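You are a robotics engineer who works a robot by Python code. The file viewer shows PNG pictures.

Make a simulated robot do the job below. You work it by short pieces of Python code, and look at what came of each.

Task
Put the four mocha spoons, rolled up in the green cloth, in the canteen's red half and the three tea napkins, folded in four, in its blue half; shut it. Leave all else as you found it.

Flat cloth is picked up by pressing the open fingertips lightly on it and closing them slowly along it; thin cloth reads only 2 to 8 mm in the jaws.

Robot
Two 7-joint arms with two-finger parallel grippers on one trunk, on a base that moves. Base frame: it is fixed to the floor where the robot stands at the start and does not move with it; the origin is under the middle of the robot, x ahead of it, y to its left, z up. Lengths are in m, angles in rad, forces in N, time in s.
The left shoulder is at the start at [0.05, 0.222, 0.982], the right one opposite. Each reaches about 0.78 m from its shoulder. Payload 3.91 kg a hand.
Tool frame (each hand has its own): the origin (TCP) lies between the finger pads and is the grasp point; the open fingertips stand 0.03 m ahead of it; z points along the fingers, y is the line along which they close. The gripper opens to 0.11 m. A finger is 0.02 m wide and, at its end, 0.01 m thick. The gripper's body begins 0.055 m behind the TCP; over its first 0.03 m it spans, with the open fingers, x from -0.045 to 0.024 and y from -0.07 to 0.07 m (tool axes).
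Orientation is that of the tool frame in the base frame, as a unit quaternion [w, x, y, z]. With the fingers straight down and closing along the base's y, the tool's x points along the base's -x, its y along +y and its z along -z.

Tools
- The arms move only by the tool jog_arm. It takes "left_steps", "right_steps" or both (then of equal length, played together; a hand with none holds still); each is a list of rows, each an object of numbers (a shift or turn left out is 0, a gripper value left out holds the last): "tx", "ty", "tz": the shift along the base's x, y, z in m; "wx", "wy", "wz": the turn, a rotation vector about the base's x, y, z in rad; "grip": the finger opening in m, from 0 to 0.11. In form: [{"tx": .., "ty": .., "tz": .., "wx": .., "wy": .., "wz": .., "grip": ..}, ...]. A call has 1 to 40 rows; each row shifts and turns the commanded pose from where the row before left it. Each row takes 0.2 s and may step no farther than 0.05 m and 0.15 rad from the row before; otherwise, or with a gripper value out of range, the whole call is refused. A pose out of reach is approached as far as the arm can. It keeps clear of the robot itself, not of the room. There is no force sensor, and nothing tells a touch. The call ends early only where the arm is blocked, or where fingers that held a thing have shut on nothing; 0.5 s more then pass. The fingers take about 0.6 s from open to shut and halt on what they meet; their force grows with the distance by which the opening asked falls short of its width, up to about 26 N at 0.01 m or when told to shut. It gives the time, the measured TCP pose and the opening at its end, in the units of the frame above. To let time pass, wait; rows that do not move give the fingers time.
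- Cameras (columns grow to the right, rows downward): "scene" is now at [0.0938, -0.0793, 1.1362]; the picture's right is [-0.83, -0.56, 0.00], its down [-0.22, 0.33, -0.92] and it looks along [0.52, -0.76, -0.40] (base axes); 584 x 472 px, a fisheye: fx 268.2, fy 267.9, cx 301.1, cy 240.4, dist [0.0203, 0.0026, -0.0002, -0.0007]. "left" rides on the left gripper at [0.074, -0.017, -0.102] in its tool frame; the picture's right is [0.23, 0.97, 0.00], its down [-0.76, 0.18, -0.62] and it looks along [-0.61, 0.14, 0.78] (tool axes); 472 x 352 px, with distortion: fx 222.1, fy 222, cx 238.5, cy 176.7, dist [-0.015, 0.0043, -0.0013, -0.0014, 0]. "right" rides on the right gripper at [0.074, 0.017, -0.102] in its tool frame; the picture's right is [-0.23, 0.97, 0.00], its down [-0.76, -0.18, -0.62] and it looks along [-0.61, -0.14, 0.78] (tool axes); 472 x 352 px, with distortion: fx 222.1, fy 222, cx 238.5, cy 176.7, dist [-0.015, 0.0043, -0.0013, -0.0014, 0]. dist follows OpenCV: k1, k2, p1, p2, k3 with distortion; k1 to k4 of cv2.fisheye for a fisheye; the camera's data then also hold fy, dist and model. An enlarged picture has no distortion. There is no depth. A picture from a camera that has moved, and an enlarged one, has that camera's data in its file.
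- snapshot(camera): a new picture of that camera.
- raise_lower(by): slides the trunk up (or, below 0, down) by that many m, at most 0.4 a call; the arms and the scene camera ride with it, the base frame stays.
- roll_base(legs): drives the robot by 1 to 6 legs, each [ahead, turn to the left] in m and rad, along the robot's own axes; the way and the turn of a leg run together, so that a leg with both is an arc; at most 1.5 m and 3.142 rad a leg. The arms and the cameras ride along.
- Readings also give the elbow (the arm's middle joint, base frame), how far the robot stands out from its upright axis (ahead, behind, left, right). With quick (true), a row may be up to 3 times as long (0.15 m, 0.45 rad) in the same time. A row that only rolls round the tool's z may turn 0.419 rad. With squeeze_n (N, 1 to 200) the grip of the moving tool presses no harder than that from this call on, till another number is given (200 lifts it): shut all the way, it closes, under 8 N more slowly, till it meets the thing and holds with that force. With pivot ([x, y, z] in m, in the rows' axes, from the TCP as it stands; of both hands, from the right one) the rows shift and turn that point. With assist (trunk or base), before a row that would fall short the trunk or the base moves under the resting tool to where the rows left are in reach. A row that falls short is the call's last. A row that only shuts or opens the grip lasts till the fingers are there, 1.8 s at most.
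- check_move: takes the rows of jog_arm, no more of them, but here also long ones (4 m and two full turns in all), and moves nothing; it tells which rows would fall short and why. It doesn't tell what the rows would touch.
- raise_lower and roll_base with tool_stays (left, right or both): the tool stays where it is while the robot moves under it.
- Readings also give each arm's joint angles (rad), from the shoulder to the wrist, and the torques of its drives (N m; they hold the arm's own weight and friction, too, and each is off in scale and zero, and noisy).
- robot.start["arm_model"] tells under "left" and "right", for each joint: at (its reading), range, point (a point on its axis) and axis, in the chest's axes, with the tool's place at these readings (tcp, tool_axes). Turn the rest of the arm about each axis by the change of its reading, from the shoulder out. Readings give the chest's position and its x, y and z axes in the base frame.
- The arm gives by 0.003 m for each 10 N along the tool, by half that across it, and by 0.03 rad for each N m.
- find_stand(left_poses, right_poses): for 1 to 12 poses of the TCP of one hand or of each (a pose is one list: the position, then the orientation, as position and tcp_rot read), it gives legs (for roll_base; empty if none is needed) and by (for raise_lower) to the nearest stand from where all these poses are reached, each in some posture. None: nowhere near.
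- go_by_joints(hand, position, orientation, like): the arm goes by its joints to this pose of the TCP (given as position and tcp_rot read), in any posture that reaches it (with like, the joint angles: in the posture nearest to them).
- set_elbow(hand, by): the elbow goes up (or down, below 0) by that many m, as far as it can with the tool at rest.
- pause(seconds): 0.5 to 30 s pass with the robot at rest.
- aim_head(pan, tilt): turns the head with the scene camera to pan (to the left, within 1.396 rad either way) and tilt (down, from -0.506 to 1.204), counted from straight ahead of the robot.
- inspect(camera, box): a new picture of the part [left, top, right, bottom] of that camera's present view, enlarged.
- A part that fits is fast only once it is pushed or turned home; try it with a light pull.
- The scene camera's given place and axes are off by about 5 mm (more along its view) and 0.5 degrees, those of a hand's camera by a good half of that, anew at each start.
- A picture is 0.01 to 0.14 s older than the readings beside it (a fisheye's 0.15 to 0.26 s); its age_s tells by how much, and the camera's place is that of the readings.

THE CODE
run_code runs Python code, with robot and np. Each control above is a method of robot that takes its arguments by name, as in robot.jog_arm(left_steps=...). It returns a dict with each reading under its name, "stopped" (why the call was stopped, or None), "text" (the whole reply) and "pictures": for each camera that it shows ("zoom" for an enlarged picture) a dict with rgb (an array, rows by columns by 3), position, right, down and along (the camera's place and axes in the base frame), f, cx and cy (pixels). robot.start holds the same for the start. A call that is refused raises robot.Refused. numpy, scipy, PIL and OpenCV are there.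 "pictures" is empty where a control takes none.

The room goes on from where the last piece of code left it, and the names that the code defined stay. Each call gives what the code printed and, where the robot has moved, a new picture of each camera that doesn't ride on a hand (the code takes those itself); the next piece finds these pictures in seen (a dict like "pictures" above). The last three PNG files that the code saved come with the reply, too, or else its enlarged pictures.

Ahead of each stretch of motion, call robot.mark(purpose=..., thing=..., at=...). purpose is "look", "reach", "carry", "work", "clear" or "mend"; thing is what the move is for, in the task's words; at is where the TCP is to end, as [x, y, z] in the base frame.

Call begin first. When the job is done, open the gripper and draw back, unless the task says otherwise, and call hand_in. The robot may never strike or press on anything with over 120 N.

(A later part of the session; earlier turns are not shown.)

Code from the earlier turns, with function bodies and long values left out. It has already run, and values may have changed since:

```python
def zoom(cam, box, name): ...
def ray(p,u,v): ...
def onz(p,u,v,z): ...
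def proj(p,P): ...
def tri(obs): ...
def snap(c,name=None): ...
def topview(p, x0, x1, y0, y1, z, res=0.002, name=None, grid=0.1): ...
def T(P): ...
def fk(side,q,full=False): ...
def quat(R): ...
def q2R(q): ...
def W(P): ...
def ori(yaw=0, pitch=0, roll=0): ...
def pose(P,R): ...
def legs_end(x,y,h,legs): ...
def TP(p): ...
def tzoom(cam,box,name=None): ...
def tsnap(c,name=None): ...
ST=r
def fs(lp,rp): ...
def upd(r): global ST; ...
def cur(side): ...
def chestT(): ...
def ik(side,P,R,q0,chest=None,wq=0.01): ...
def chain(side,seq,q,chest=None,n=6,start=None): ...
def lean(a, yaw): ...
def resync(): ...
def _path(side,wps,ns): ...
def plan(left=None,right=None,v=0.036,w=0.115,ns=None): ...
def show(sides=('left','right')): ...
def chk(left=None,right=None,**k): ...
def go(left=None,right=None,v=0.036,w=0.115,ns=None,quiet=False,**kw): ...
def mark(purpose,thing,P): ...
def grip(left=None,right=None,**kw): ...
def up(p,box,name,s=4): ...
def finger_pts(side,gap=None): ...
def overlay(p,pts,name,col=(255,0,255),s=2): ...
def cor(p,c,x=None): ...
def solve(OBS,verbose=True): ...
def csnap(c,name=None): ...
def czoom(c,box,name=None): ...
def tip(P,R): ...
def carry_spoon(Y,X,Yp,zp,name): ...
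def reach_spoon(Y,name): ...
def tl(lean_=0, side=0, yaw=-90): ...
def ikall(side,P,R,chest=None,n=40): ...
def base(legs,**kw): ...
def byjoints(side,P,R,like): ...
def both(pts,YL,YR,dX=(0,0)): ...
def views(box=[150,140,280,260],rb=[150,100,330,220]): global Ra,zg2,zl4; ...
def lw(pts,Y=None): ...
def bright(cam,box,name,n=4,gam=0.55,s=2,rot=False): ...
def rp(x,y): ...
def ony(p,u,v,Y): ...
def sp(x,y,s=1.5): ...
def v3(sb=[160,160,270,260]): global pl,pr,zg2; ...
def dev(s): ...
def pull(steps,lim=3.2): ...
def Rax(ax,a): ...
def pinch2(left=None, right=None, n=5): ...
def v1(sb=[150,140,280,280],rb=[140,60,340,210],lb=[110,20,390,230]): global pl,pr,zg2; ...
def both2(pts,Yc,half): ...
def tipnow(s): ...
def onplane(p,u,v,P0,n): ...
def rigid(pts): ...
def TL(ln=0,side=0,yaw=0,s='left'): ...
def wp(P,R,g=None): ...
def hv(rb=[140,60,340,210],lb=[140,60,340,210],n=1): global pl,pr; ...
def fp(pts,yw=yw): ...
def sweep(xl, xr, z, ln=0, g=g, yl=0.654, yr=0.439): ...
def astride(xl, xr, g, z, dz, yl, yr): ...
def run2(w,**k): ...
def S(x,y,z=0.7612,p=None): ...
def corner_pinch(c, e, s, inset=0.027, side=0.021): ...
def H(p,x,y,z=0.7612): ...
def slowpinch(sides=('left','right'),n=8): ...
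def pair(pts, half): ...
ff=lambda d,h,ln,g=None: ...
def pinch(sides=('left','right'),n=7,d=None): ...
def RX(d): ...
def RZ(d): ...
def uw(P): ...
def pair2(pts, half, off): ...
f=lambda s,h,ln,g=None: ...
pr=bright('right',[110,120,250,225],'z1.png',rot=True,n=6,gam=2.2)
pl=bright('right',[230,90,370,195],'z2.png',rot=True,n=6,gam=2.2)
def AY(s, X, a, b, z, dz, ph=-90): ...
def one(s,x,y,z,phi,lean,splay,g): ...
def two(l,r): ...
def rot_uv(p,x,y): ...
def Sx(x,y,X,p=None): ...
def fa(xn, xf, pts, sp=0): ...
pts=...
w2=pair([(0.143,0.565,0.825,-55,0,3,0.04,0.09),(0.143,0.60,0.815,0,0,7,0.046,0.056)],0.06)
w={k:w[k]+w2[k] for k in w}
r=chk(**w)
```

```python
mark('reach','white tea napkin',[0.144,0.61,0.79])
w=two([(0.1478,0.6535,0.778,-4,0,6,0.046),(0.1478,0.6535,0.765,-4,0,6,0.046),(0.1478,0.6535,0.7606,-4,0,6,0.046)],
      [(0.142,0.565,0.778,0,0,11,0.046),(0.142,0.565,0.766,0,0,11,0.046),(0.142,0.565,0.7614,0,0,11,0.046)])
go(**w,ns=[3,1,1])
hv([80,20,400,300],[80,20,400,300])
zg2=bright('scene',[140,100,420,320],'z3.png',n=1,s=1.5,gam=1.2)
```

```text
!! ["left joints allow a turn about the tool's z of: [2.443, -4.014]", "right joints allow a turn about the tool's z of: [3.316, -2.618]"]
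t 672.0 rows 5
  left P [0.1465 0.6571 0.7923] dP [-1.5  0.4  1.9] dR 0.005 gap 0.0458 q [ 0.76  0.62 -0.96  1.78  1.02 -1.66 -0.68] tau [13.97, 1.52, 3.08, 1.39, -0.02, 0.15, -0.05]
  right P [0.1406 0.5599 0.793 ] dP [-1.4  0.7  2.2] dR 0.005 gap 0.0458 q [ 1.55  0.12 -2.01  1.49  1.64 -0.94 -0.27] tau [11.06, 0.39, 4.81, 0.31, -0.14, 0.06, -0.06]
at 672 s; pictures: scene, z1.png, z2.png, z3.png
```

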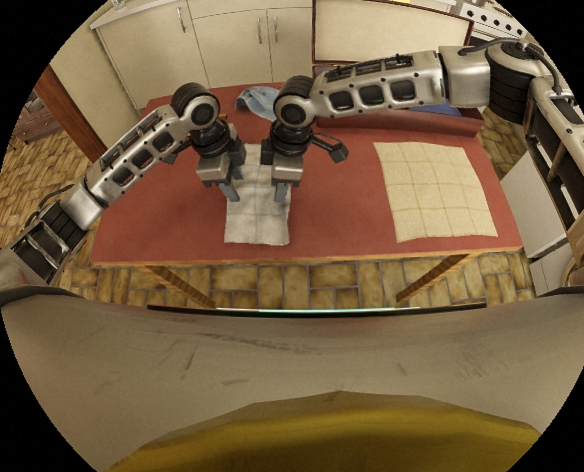

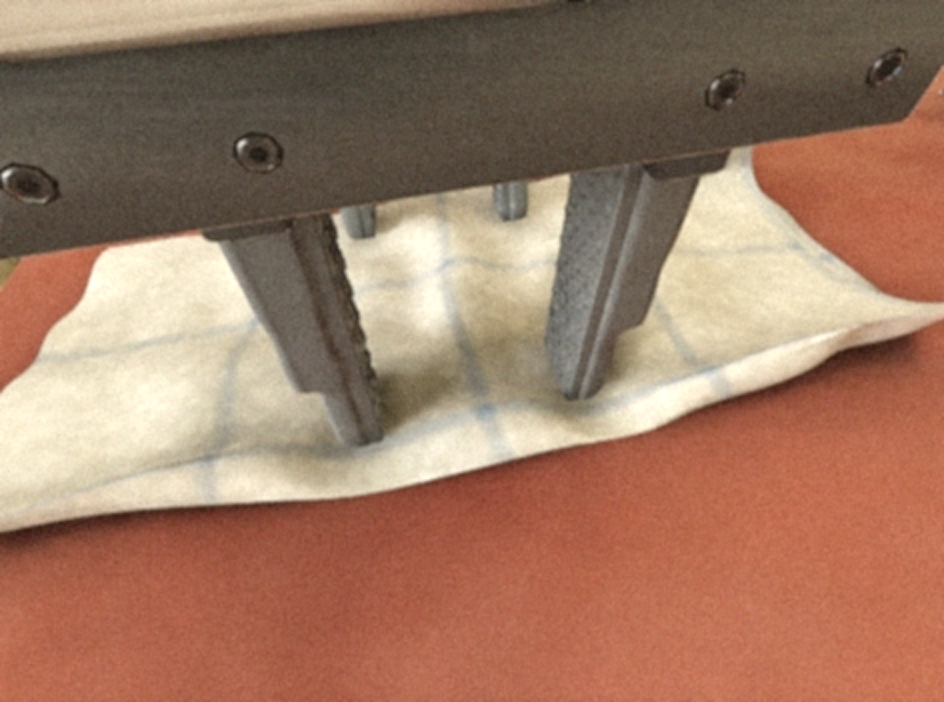

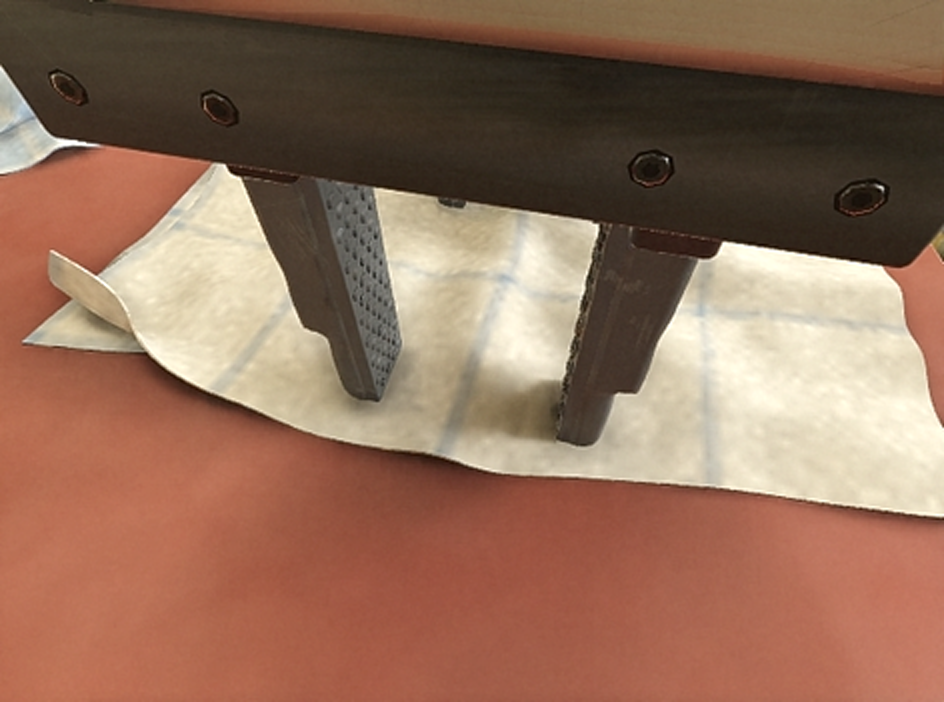

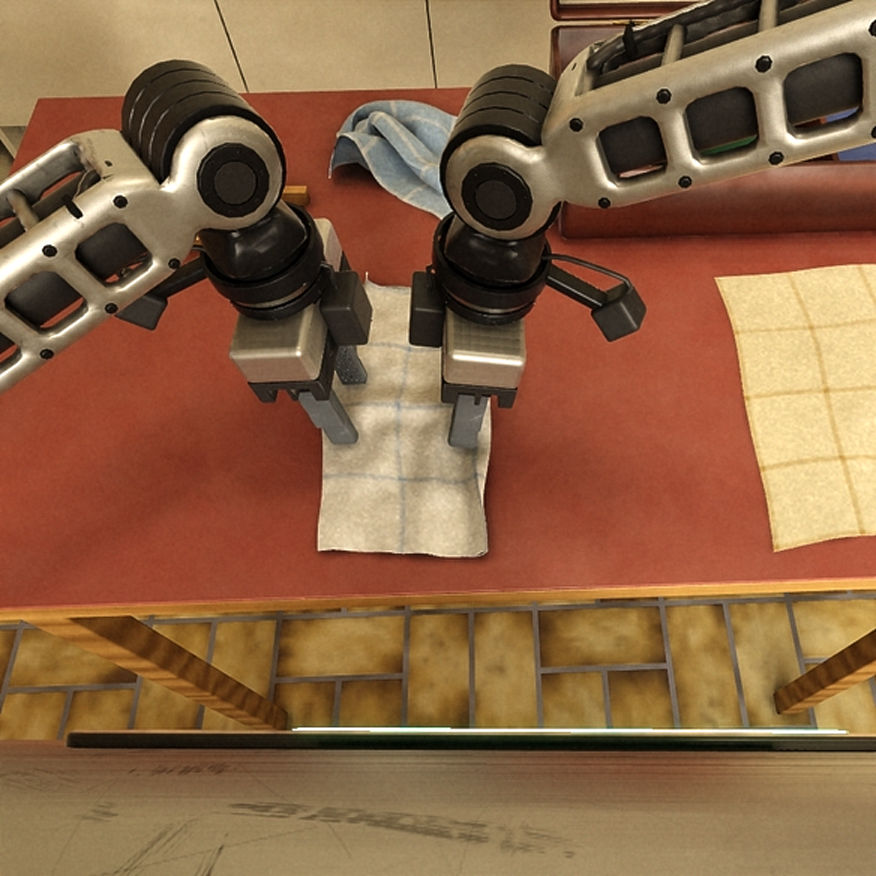

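```python
print(H(pr,486,411,0.763),H(pr,508,459,0.762),H(pl,445,454,0.762),H(pl,500,280,0.764))
w=two([(0.1478,0.6535,0.768,-4,0,6,0.046),(0.1468,0.643,0.768,-4,0,5,0.046),(0.1468,0.643,0.7604,-4,0,5,0.046)],
      [(0.142,0.565,0.770,0,0,12,0.046),(0.142,0.559,0.770,0,0,14,0.046),(0.142,0.559,0.7618,0,0,14,0.046)])
go(**w,ns=[1,1,2],quiet=True)
mark('work','white tea napkin',[0.144,0.60,0.79])
pinch(('left','right'),6,d={'left':np.array([-0.003,0.003,0.0]),'right':np.array([0.002,0.0,0.0])})
hv([80,20,400,300],[80,20,400,300])
zg2=bright('scene',[140,100,420,320],'z3.png',n=1,s=1.5,gam=1.2)
```

```text
[0.1428 0.5588 0.763 ] [0.1447 0.544  0.762 ] [0.151 0.673 0.762] [0.1457 0.6097 0.764 ]
  !! ["left joints allow a turn about the tool's z of: [2.443, -4.014]", "right joints allow a turn about the tool's z of: [3.316, -2.618]"]
  !! ["left joints allow a turn about the tool's z of: [2.443, -4.014]", "right joints allow a turn about the tool's z of: [3.316, -2.618]"]
  left P [0.1431 0.6478 0.7924] dP [-0.9 -0.8  2.1] dR 0.005 gap 0.0098 q [ 0.76  0.59 -0.98  1.79  1.   -1.68 -0.66] tau [13.5, 2.38, 2.62, 1.42, -0.18, -0.39, 0.04]
  right P [0.1423 0.5524 0.7931] dP [-1.7  0.7  2.2] dR 0.007 gap 0.0024 q [ 1.53  0.18 -1.99  1.52  1.62 -0.9  -0.3 ] tau [11.59, 1.01, 4.7, -0.11, -0.22, -0.16, 0.0]
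pinch times 673.1 686.3 686.6
at 687 s; pictures: scene, z1.png, z2.png, z3.png
```

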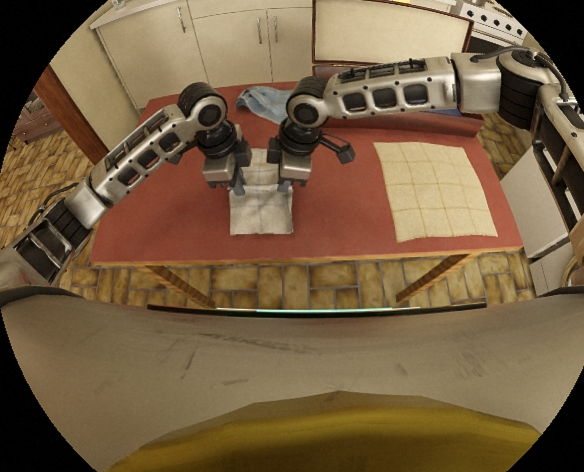

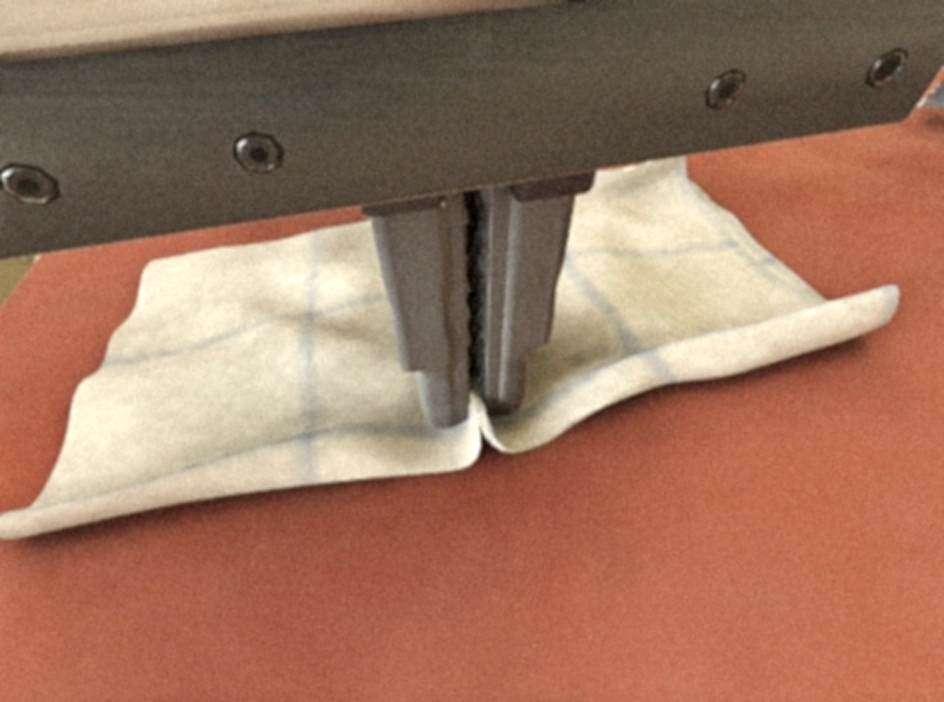

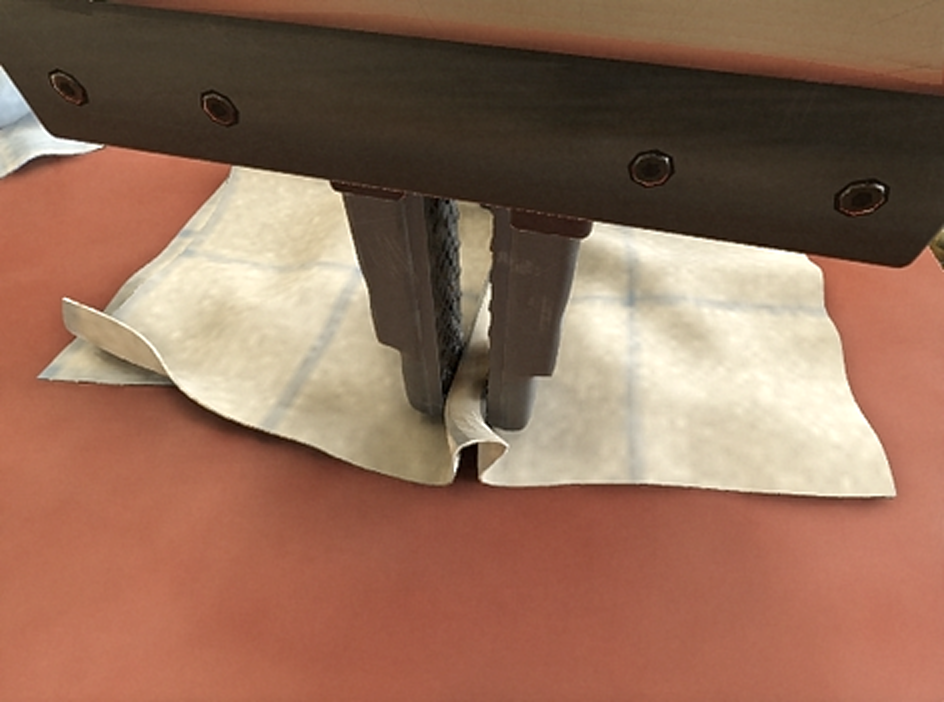

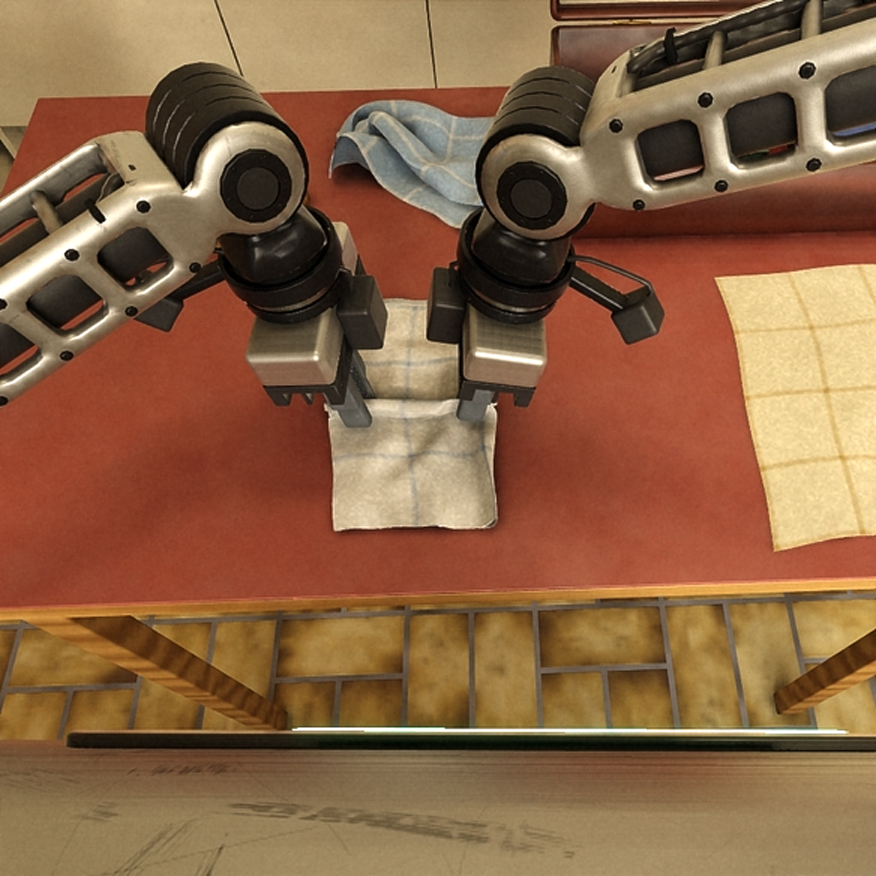

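```python
_=bright('left',[205,95,285,175],'z1.png',n=4,gam=1.0,s=1.5,rot=True)
_=bright('scene',[235,165,305,205],'z2.png',n=4,gam=1.2,s=1.5)
```

```text
at 687 s; pictures: z1.png, z2.png
```

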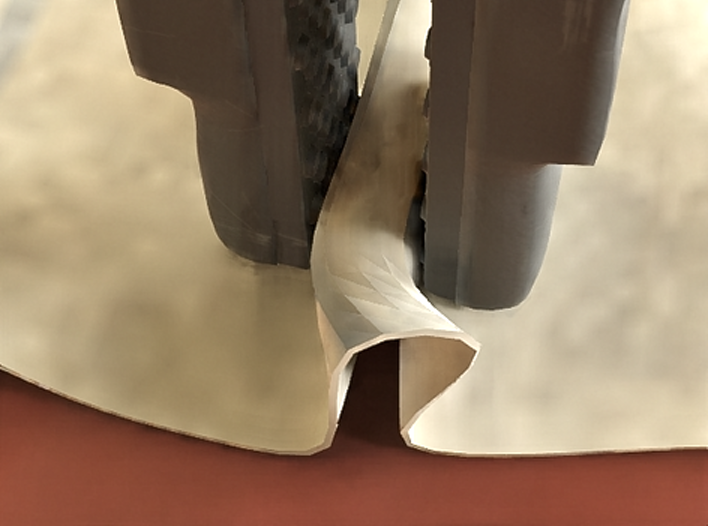

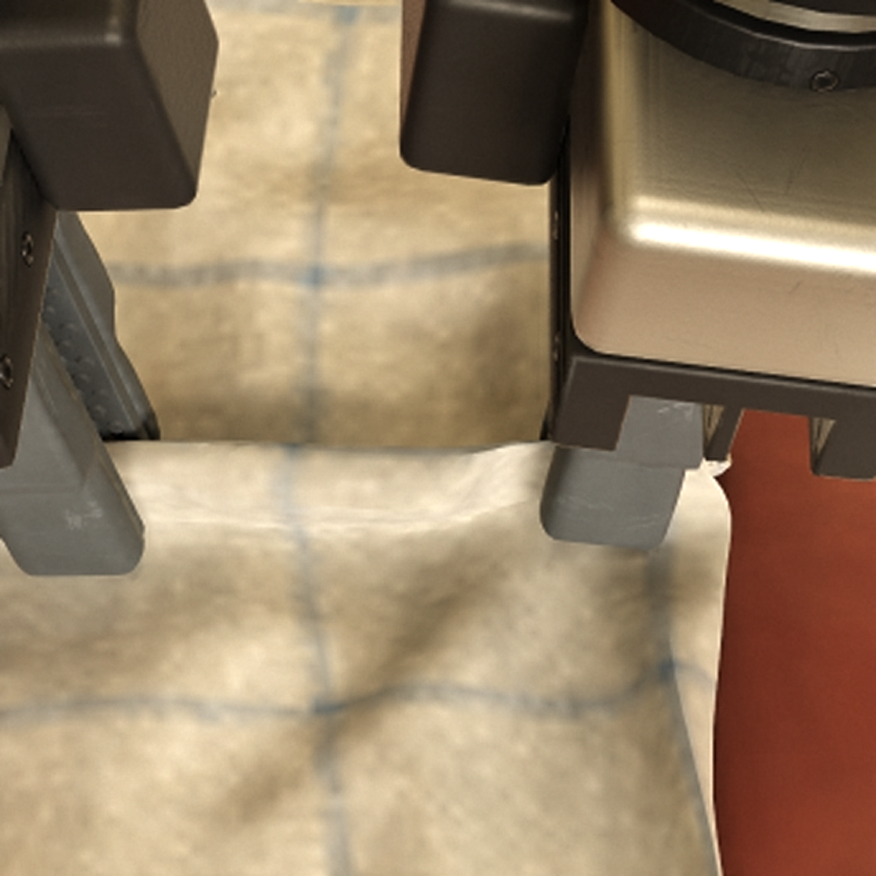

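```python
mark('mend','white tea napkin',[0.147,0.646,0.79])
L=[one('left',0.1442,0.646,0.7635,-4,0,5,0.014),one('left',0.1442,0.646,0.768,-4,0,5,0.015),one('left',0.1495,0.6455,0.768,-4,0,5,0.0255),one('left',0.1495,0.6455,0.7645,-4,0,5,0.0255),one('left',0.1495,0.6455,0.7604,-4,0,5,0.0255)]
go(left=L,ns=[1,1,2,1,1])
_=bright('left',[195,85,295,185],'z1.png',n=2,gam=1.0,s=1.5,rot=True)
L=[one('left',0.1495-0.0055*k,0.6455,0.7604,-4,0,5,g) for k,g in ((0.33,0.018),(0.66,0.010),(1,0.0))]
go(left=L,ns=[1,1,1])
_=bright('left',[195,85,295,185],'z2.png',n=2,gam=1.0,s=1.5,rot=True)
```

```text
!! ["left joints allow a turn about the tool's z of: [2.443, -4.014]"]
t 688.2 rows 6
  left P [0.1485 0.6488 0.7922] dP [-1.2  0.7  1.9] dR 0.005 gap 0.0259 q [ 0.77  0.58 -0.98  1.77  1.   -1.68 -0.67] tau [13.13, 0.88, 2.39, 1.65, -0.07, 0.28, 0.0]
  !! ["left joints allow a turn about the tool's z of: [2.443, -4.014]"]
t 689.4 rows 3
  left P [0.1429 0.6487 0.7923] dP [-1.3  0.6  2. ] dR 0.009 gap 0.0028 q [ 0.76  0.6  -0.98  1.79  1.   -1.68 -0.66] tau [12.51, 1.95, 2.7, 1.89, 0.11, -0.24, 0.03]
at 689 s; pictures: scene, z1.png, z2.png
```

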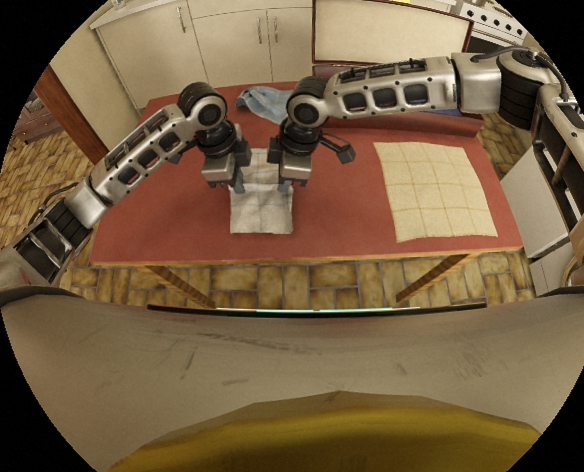

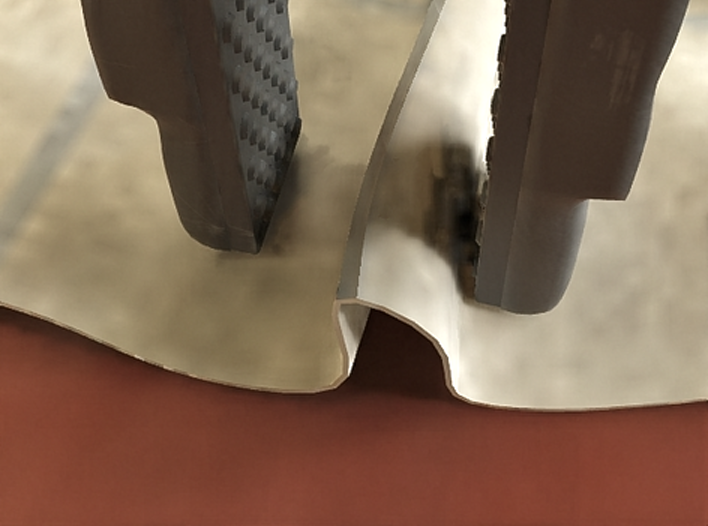

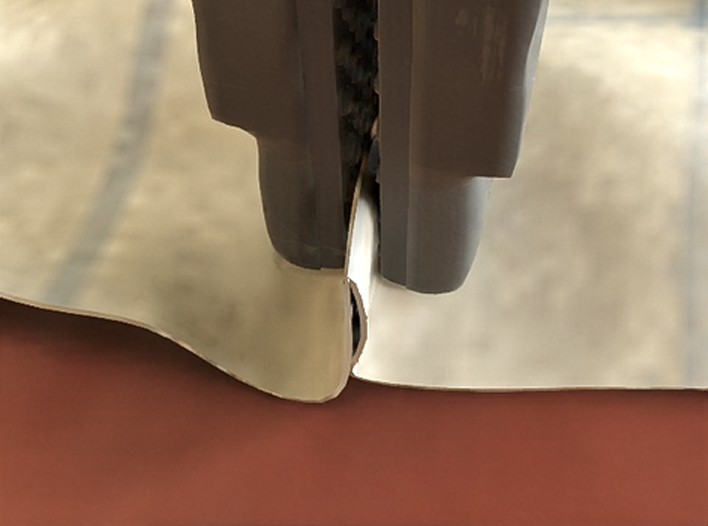

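```python
mark('work','white tea napkin',[0.144,0.60,0.82])
w=two([(0.144,0.647,0.79,-2,0,7,0.0)],[(0.144,0.559,0.79,0,0,12,0.0)])
go(**w,ns=[3])
hv([80,20,400,300],[80,20,400,300])
zg2=bright('scene',[180,120,360,260],'z3.png',n=1,s=1.5,gam=1.2)
```

```text
!! ["left joints allow a turn about the tool's z of: [2.443, -3.84]", "right joints allow a turn about the tool's z of: [3.316, -2.618]"]
t 690.5 rows 3
  left P [0.1424 0.6509 0.82  ] dP [-1.7  0.2  0.2] dR 0.005 gap 0.0028 q [ 0.79  0.61 -0.93  1.85  1.06 -1.72 -0.61] tau [14.78, 0.67, 3.36, 1.77, -0.05, 0.09, -0.01]
  right P [0.1425 0.5534 0.8199] dP [-1.5  0.6  0.6] dR 0.007 gap 0.0024 q [ 1.61  0.17 -1.98  1.55  1.67 -0.96 -0.27] tau [12.16, 0.22, 6.31, -0.31, 0.06, 0.08, -0.03]
at 690 s; pictures: scene, z1.png, z2.png, z3.png
```

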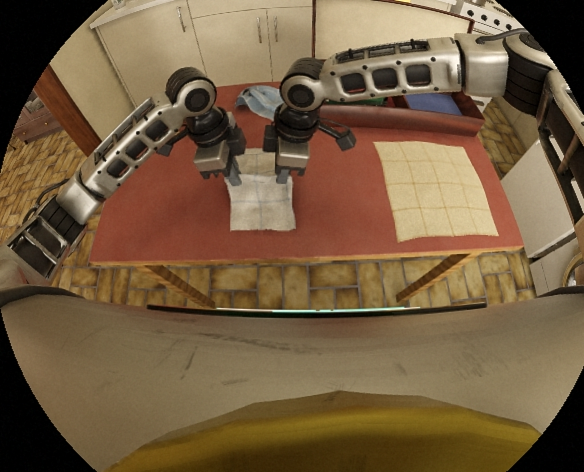

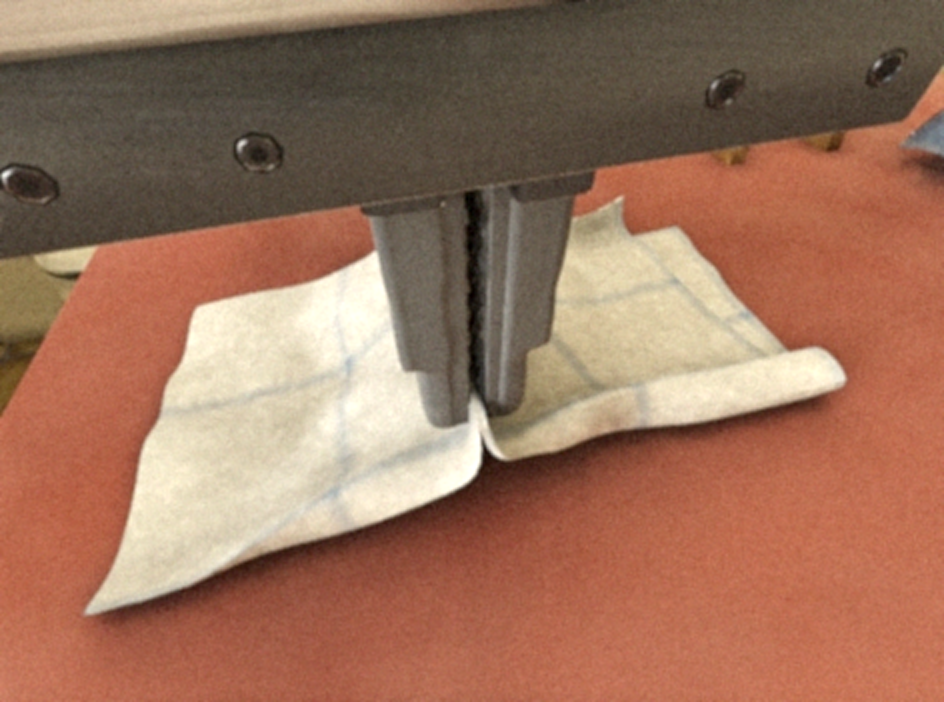

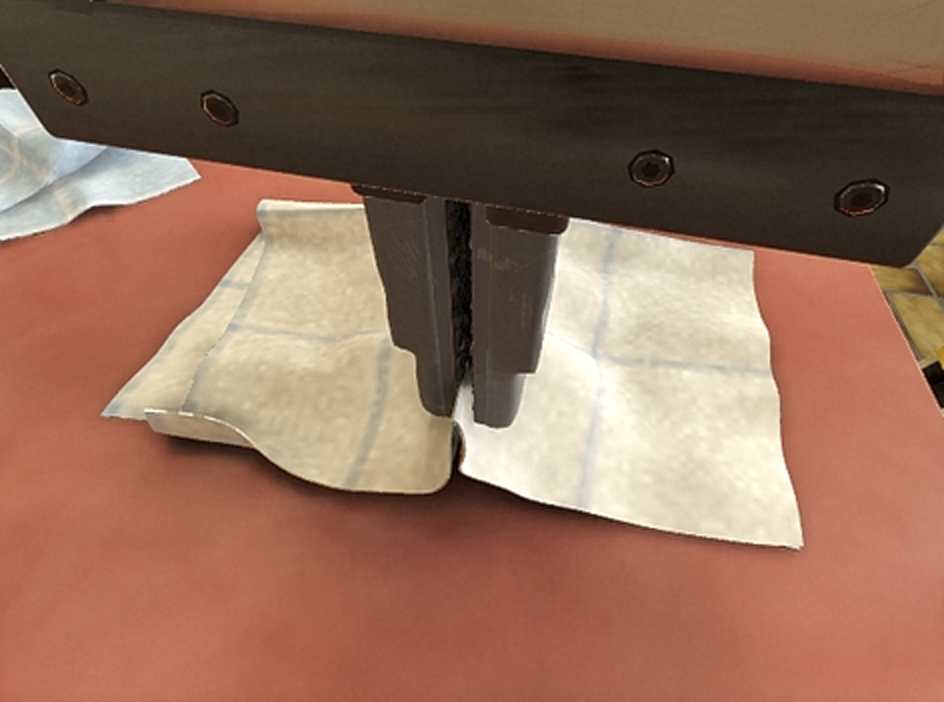

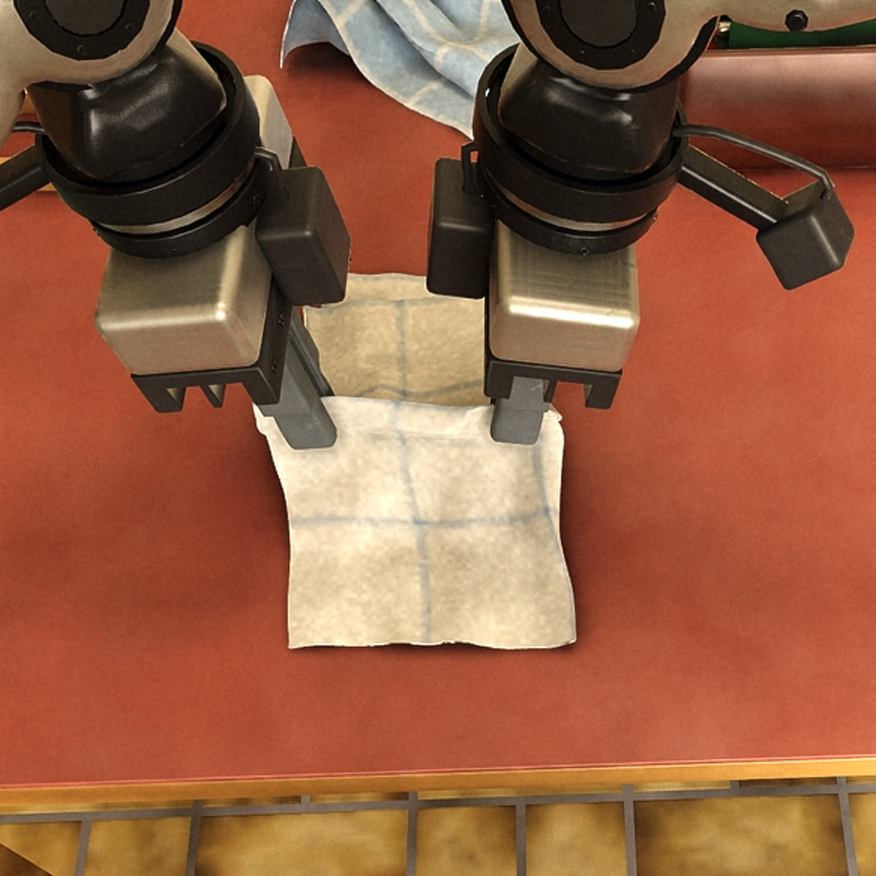

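```python
print('low far',H(pl,101,415,0.761),'top far',H(pl,185,408,0.763),'near',H(pl,803,547,0.761))
_=bright('left',[195,105,295,205],'z1.png',n=4,gam=0.7,s=1.5,rot=True)
_=bright('left',[100,60,200,160],'z2.png',n=4,gam=0.9,s=1.5,rot=True)
```

```text
low far [0.2605 0.6591 0.761 ] top far [0.2349 0.6524 0.763 ] near [0.0486 0.6578 0.761 ]
at 690 s; pictures: z1.png, z2.png
```

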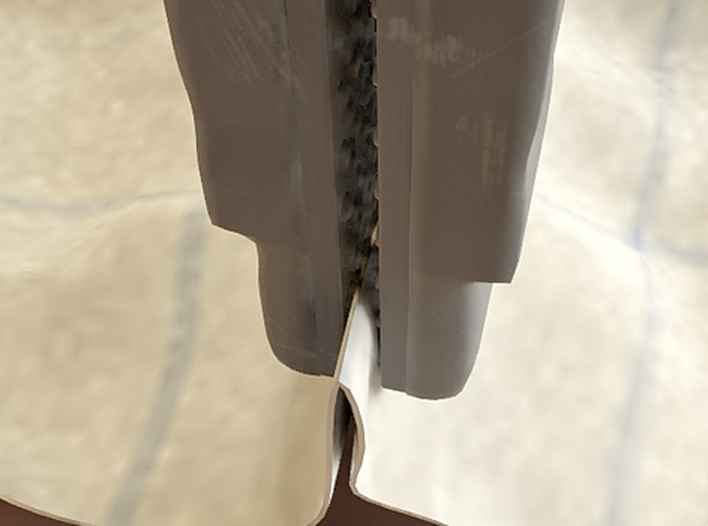

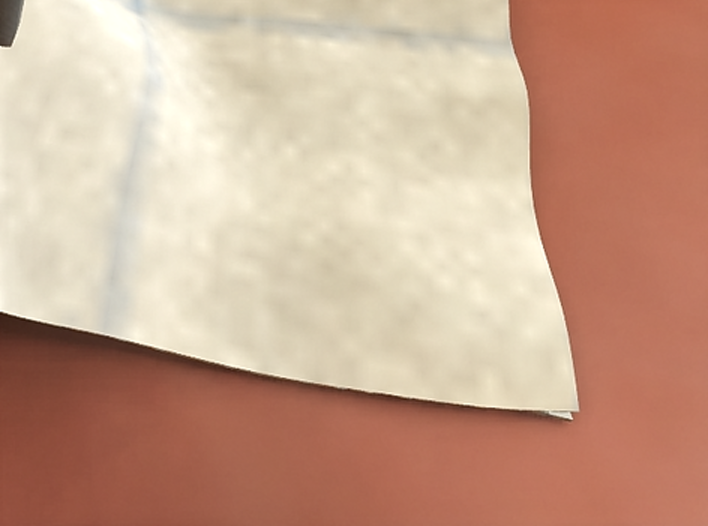

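```python
w=two([(0.144,0.647,0.808,-1,0,9,0.0)],[(0.144,0.559,0.808,0,0,11,0.0)])
go(**w,ns=[2],quiet=True)
hv([80,20,400,300],[80,20,400,300])
_=bright('left',[175,105,315,225],'z3.png',n=4,gam=0.6,s=1.5,rot=True)
```

```text
!! ["left joints allow a turn about the tool's z of: [2.443, -3.665]", "right joints allow a turn about the tool's z of: [3.316, -2.618]"]
at 691 s; pictures: scene, z1.png, z2.png, z3.png
```

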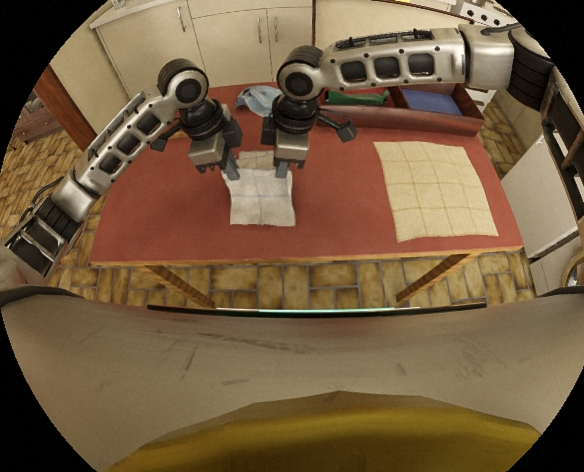

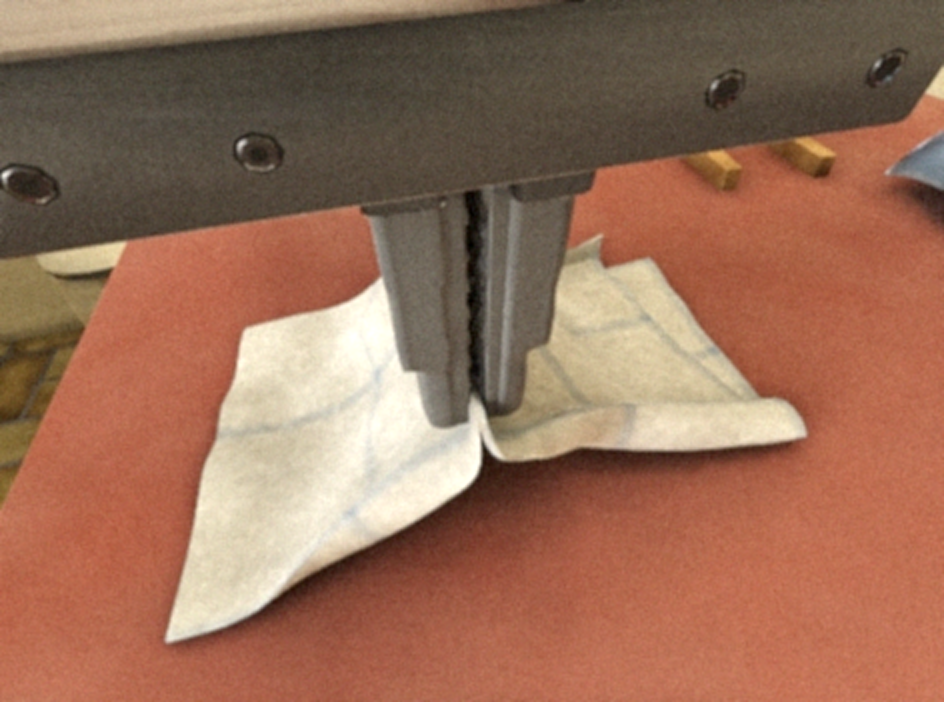

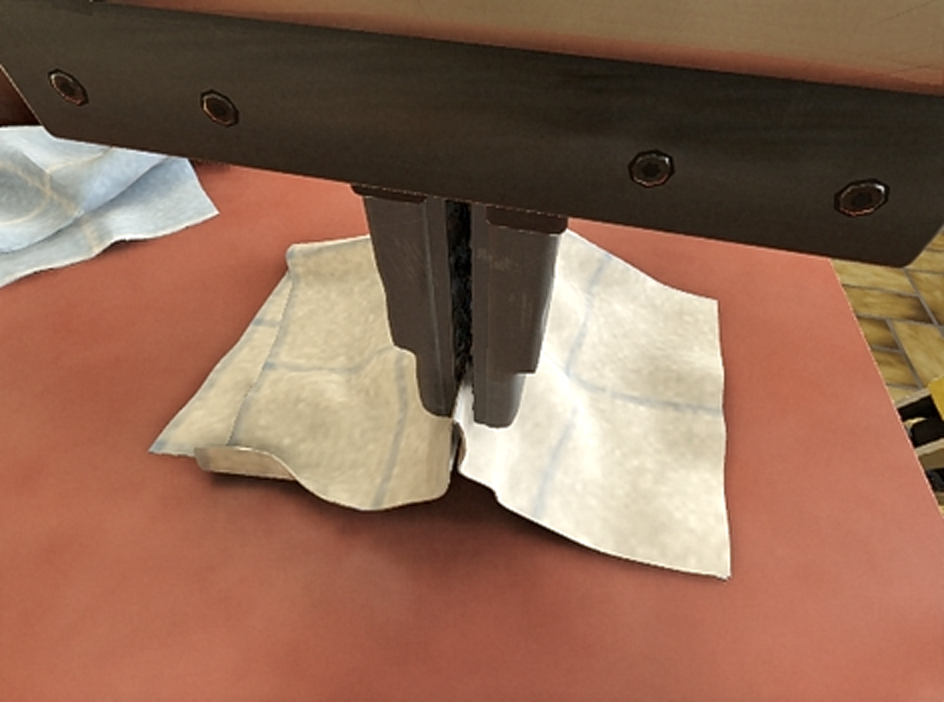

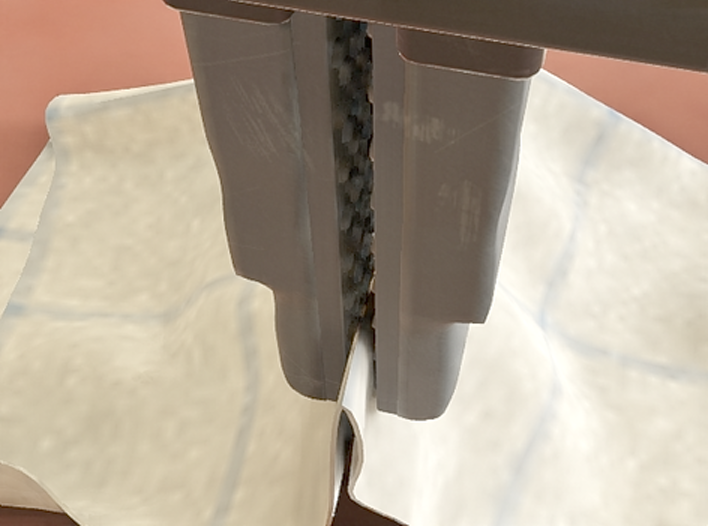

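```python
print('low far',H(pl,148,452,0.761),'top far',H(pl,228,445,0.763),'near',H(pl,730,578,0.761),'under',H(pl,455,478,0.761),H(pl,455,478,0.78),H(pl,295,480,0.761))
print(H(pr,805,437,0.762),H(pr,650,259,0.761),H(pr,167,641,0.762))
```

```text
low far [0.251  0.6605 0.761 ] top far [0.2254 0.6531 0.763 ] near [0.0625 0.6601 0.761 ] under [0.1482 0.6467 0.761 ] [0.1457 0.6575 0.78  ] [0.1988 0.6591 0.761 ]
[0.255  0.5514 0.762 ] [0.2531 0.6625 0.761 ] [0.0518 0.536  0.762 ]
at 691 s; pictures: none, as the robot has not moved
```

```python
mark('carry','white tea napkin',[0.15,0.57,0.96])
w=two([(0.144,0.645,0.86,0,3,10,0.0),(0.14,0.62,0.925,0,10,10,0.0)],[(0.144,0.557,0.86,0,3,10,0.0),(0.14,0.532,0.925,0,10,10,0.0)])
go(**w,ns=[3,3])
hv([80,20,400,340],[80,20,400,340])
zg2=bright('scene',[160,80,400,260],'z3.png',n=1,s=1.5,gam=1.2)
print(T(ST['left_elbow']),T(ST['right_elbow']),ST['stands out'])
```

```text
!! ["left joints allow a turn about the tool's z of: [2.618, -3.316]", "right joints allow a turn about the tool's z of: [3.142, -2.793]"]
t 693.1 rows 6
  left P [0.1331 0.6259 0.9541] dP [-1.7  0.7  0. ] dR 0.004 gap 0.0028 q [ 1.13  0.66 -0.98  2.07  1.27 -1.78 -0.32] tau [15.57, 0.47, 3.85, 0.52, -0.08, -0.01, 0.01]
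  right P [0.1334 0.5278 0.955 ] dP [-1.5  1.   0.9] dR 0.004 gap 0.0024 q [ 1.92  0.3  -1.88  1.83  1.69 -1.1  -0.13] tau [10.91, 0.92, 5.97, -1.12, -0.18, -0.05, 0.03]
[0.0123 0.9082 1.023 ] [0.0355 0.2237 1.211 ] [0.46, 0.29, 0.46, 0.35]
at 695 s; pictures: scene, z1.png, z2.png, z3.png
```

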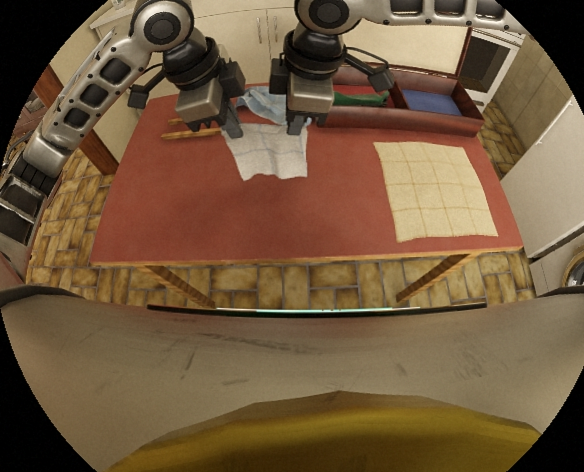

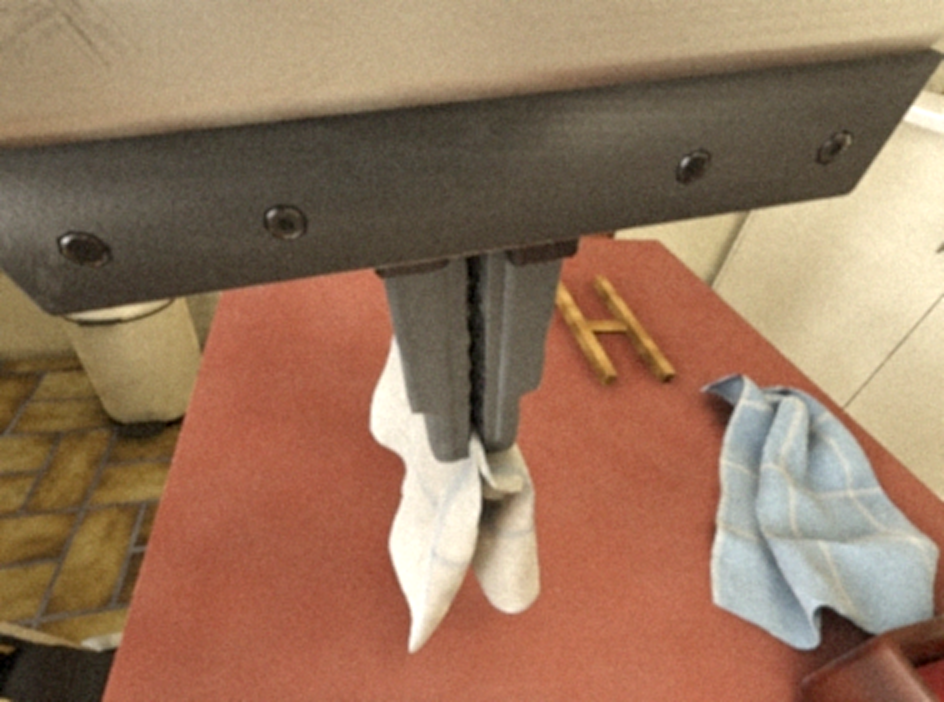

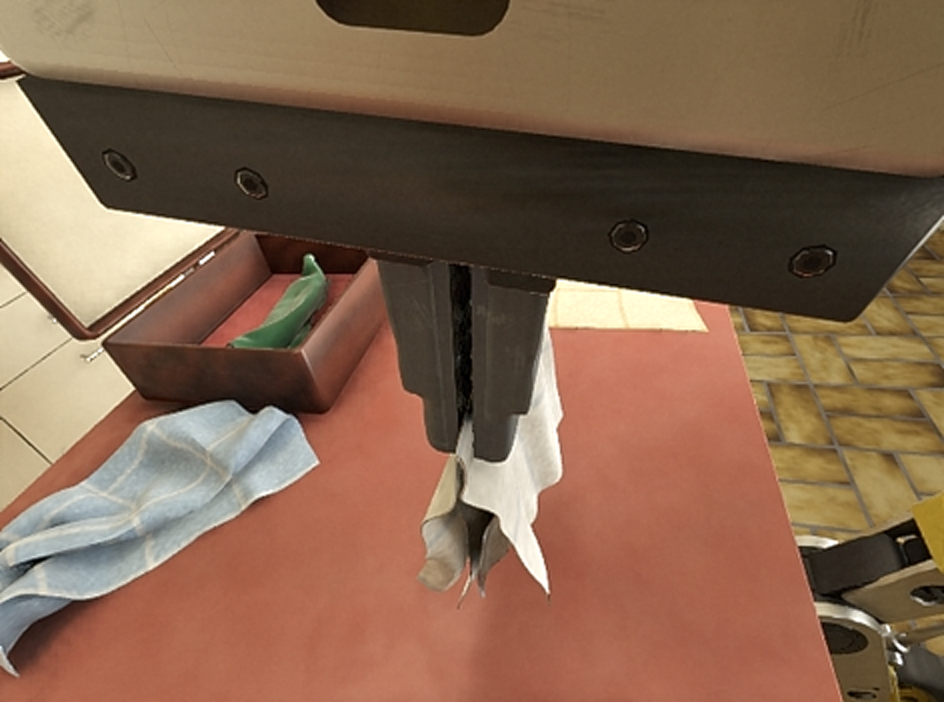

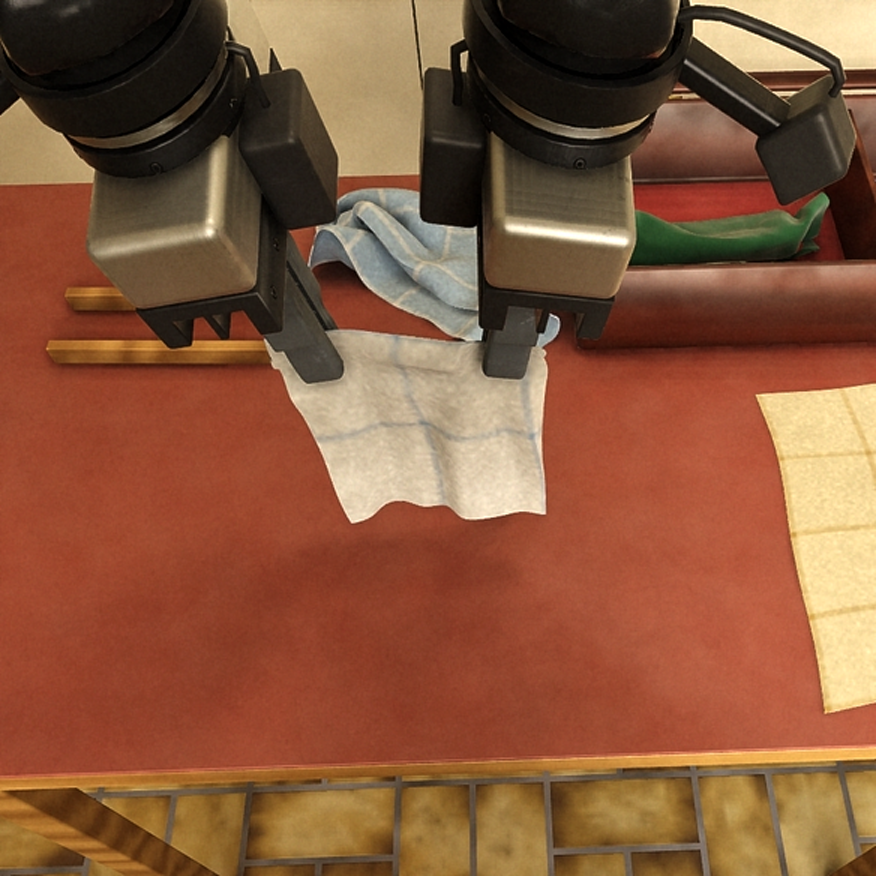

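```python
p=robot.snapshot(camera='scene')['pictures']['scene']
print(T(np.array([0,0,0.])))
for u,v in [(530,261),(545,283),(486,110),(520,262)]:
    print((u,v),onz(p,u,v,0.0))
_=bright('scene',[440,100,584,330],'z1.png',n=2,gam=0.9,s=1.3)
def sim(legs,x=-0.2755,y=0.524,h=np.radians(-2)):
    out=[]
    for d,a in legs:
        for k in range(50):
            h+=a/100; x+=d/50*np.cos(h); y+=d/50*np.sin(h); h+=a/100
        out.append((round(x,3),round(y,3),round(np.degrees(h),1)))
    return out
print(ST['robot x, y, heading'],T(np.array([*ST['robot x, y, heading'][:2],0])))
for legs in ([[-0.09,0],[0,np.radians(-78)],[0.25,0],[0.14,np.radians(80)]],[[-0.10,np.radians(-20)],[0.04,np.radians(-58)],[0.26,0],[0.10,np.radians(80)]]):
    print(sim(legs))
```

```text
[ 0.2343 -0.4767  0.    ]
(530, 261) [-0.3739  0.2284  0.    ]
(545, 283) [-0.3992  0.4072  0.    ]
(486, 110) [-1.1917 -0.9551 -0.    ]
(520, 262) [-0.2831  0.1886  0.    ]
[1.121, 0.0735, -2.012] [-0.2759  0.5241  0.    ]
[(np.float64(-0.365), np.float64(0.527), np.float64(-2.0)), (np.float64(-0.365), np.float64(0.527), np.float64(-80.0)), (np.float64(-0.322), np.float64(0.281), np.float64(-80.0)), (np.float64(-0.223), np.float64(0.198), np.float64(-0.0))]
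[(np.float64(-0.373), np.float64(0.545), np.float64(-22.0)), (np.float64(-0.349), np.float64(0.515), np.float64(-80.0)), (np.float64(-0.304), np.float64(0.259), np.float64(-80.0)), (np.float64(-0.233), np.float64(0.2), np.float64(-0.0))]
at 695 s; pictures: z1.png
```

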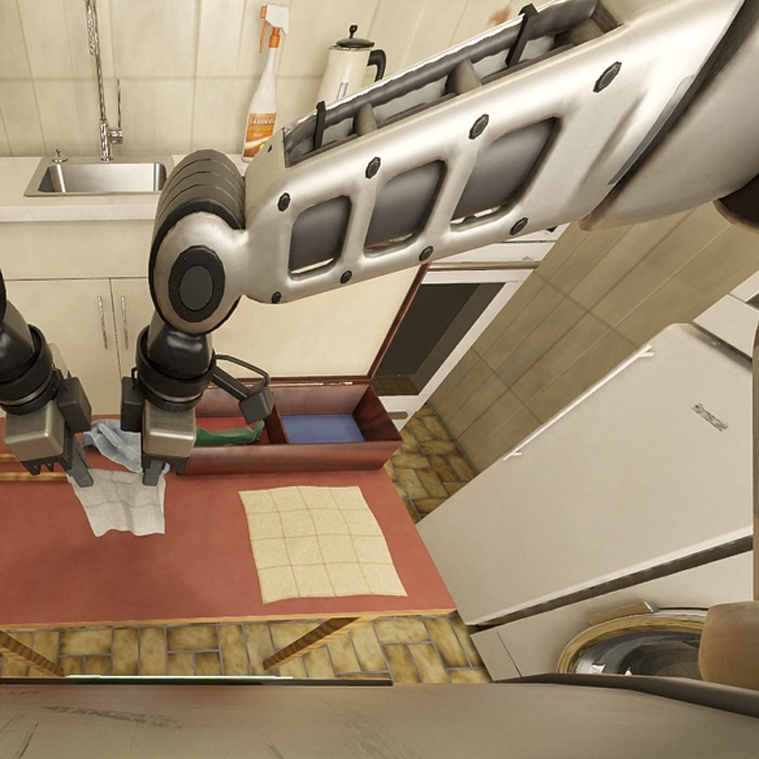

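```python
legs=[[-0.10,np.radians(-20)],[0.04,np.radians(-58)],[0.272,0],[0.095,np.radians(80)]]
print(sim(legs))
mark('carry','white tea napkin',[0.18,0.23,0.955])
base(legs)
print(T(np.array([*ST['robot x, y, heading'][:2],0])),ST['robot x, y, heading'],tipnow('left'),tipnow('right'))
```

```text
[(np.float64(-0.373), np.float64(0.545), np.float64(-22.0)), (np.float64(-0.349), np.float64(0.515), np.float64(-80.0)), (np.float64(-0.301), np.float64(0.247), np.float64(-80.0)), (np.float64(-0.234), np.float64(0.191), np.float64(-0.0))]
base [-0.2391  0.2   ] -0.35483077444226296 None None chest [-0.2405  0.1976  1.118 ]
[-0.2391  0.2     0.    ] [0.8087, 0.1677, -1.983] [0.1735 0.3017 0.9251] [0.1761 0.2142 0.9256]
at 704 s; pictures: scene
```

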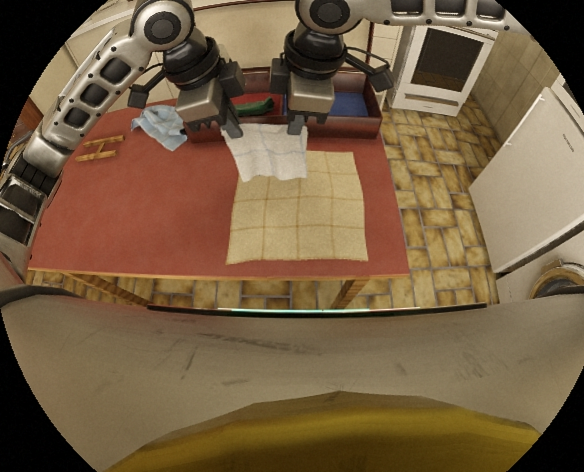

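```python
zg2=bright('scene',[230,40,410,180],'z3.png',n=2,s=1.5,gam=0.8)
def boxpath(pts,yc=0.138,half=0.044,sl=5,sr=14):
    return two([(x,yc+half,z,0,ln,sl,g) for x,z,ln,g in pts],[(x,yc-half,z,0,ln,sr,g) for x,z,ln,g in pts])
pts=[(0.25,0.975,22,0),(0.40,0.975,38,0),(0.487,0.925,48,0),(0.489,0.89,47,0),(0.465,0.865,42,0),(0.43,0.835,34,0),(0.395,0.80,24,0),(0.38,0.784,20,0)]
w=boxpath(pts)
r=chk(**w); print(r['text'][:700])
```

```text
19 rows: every row is in reach
every row is in reach
at 704 s; pictures: scene, z3.png
```

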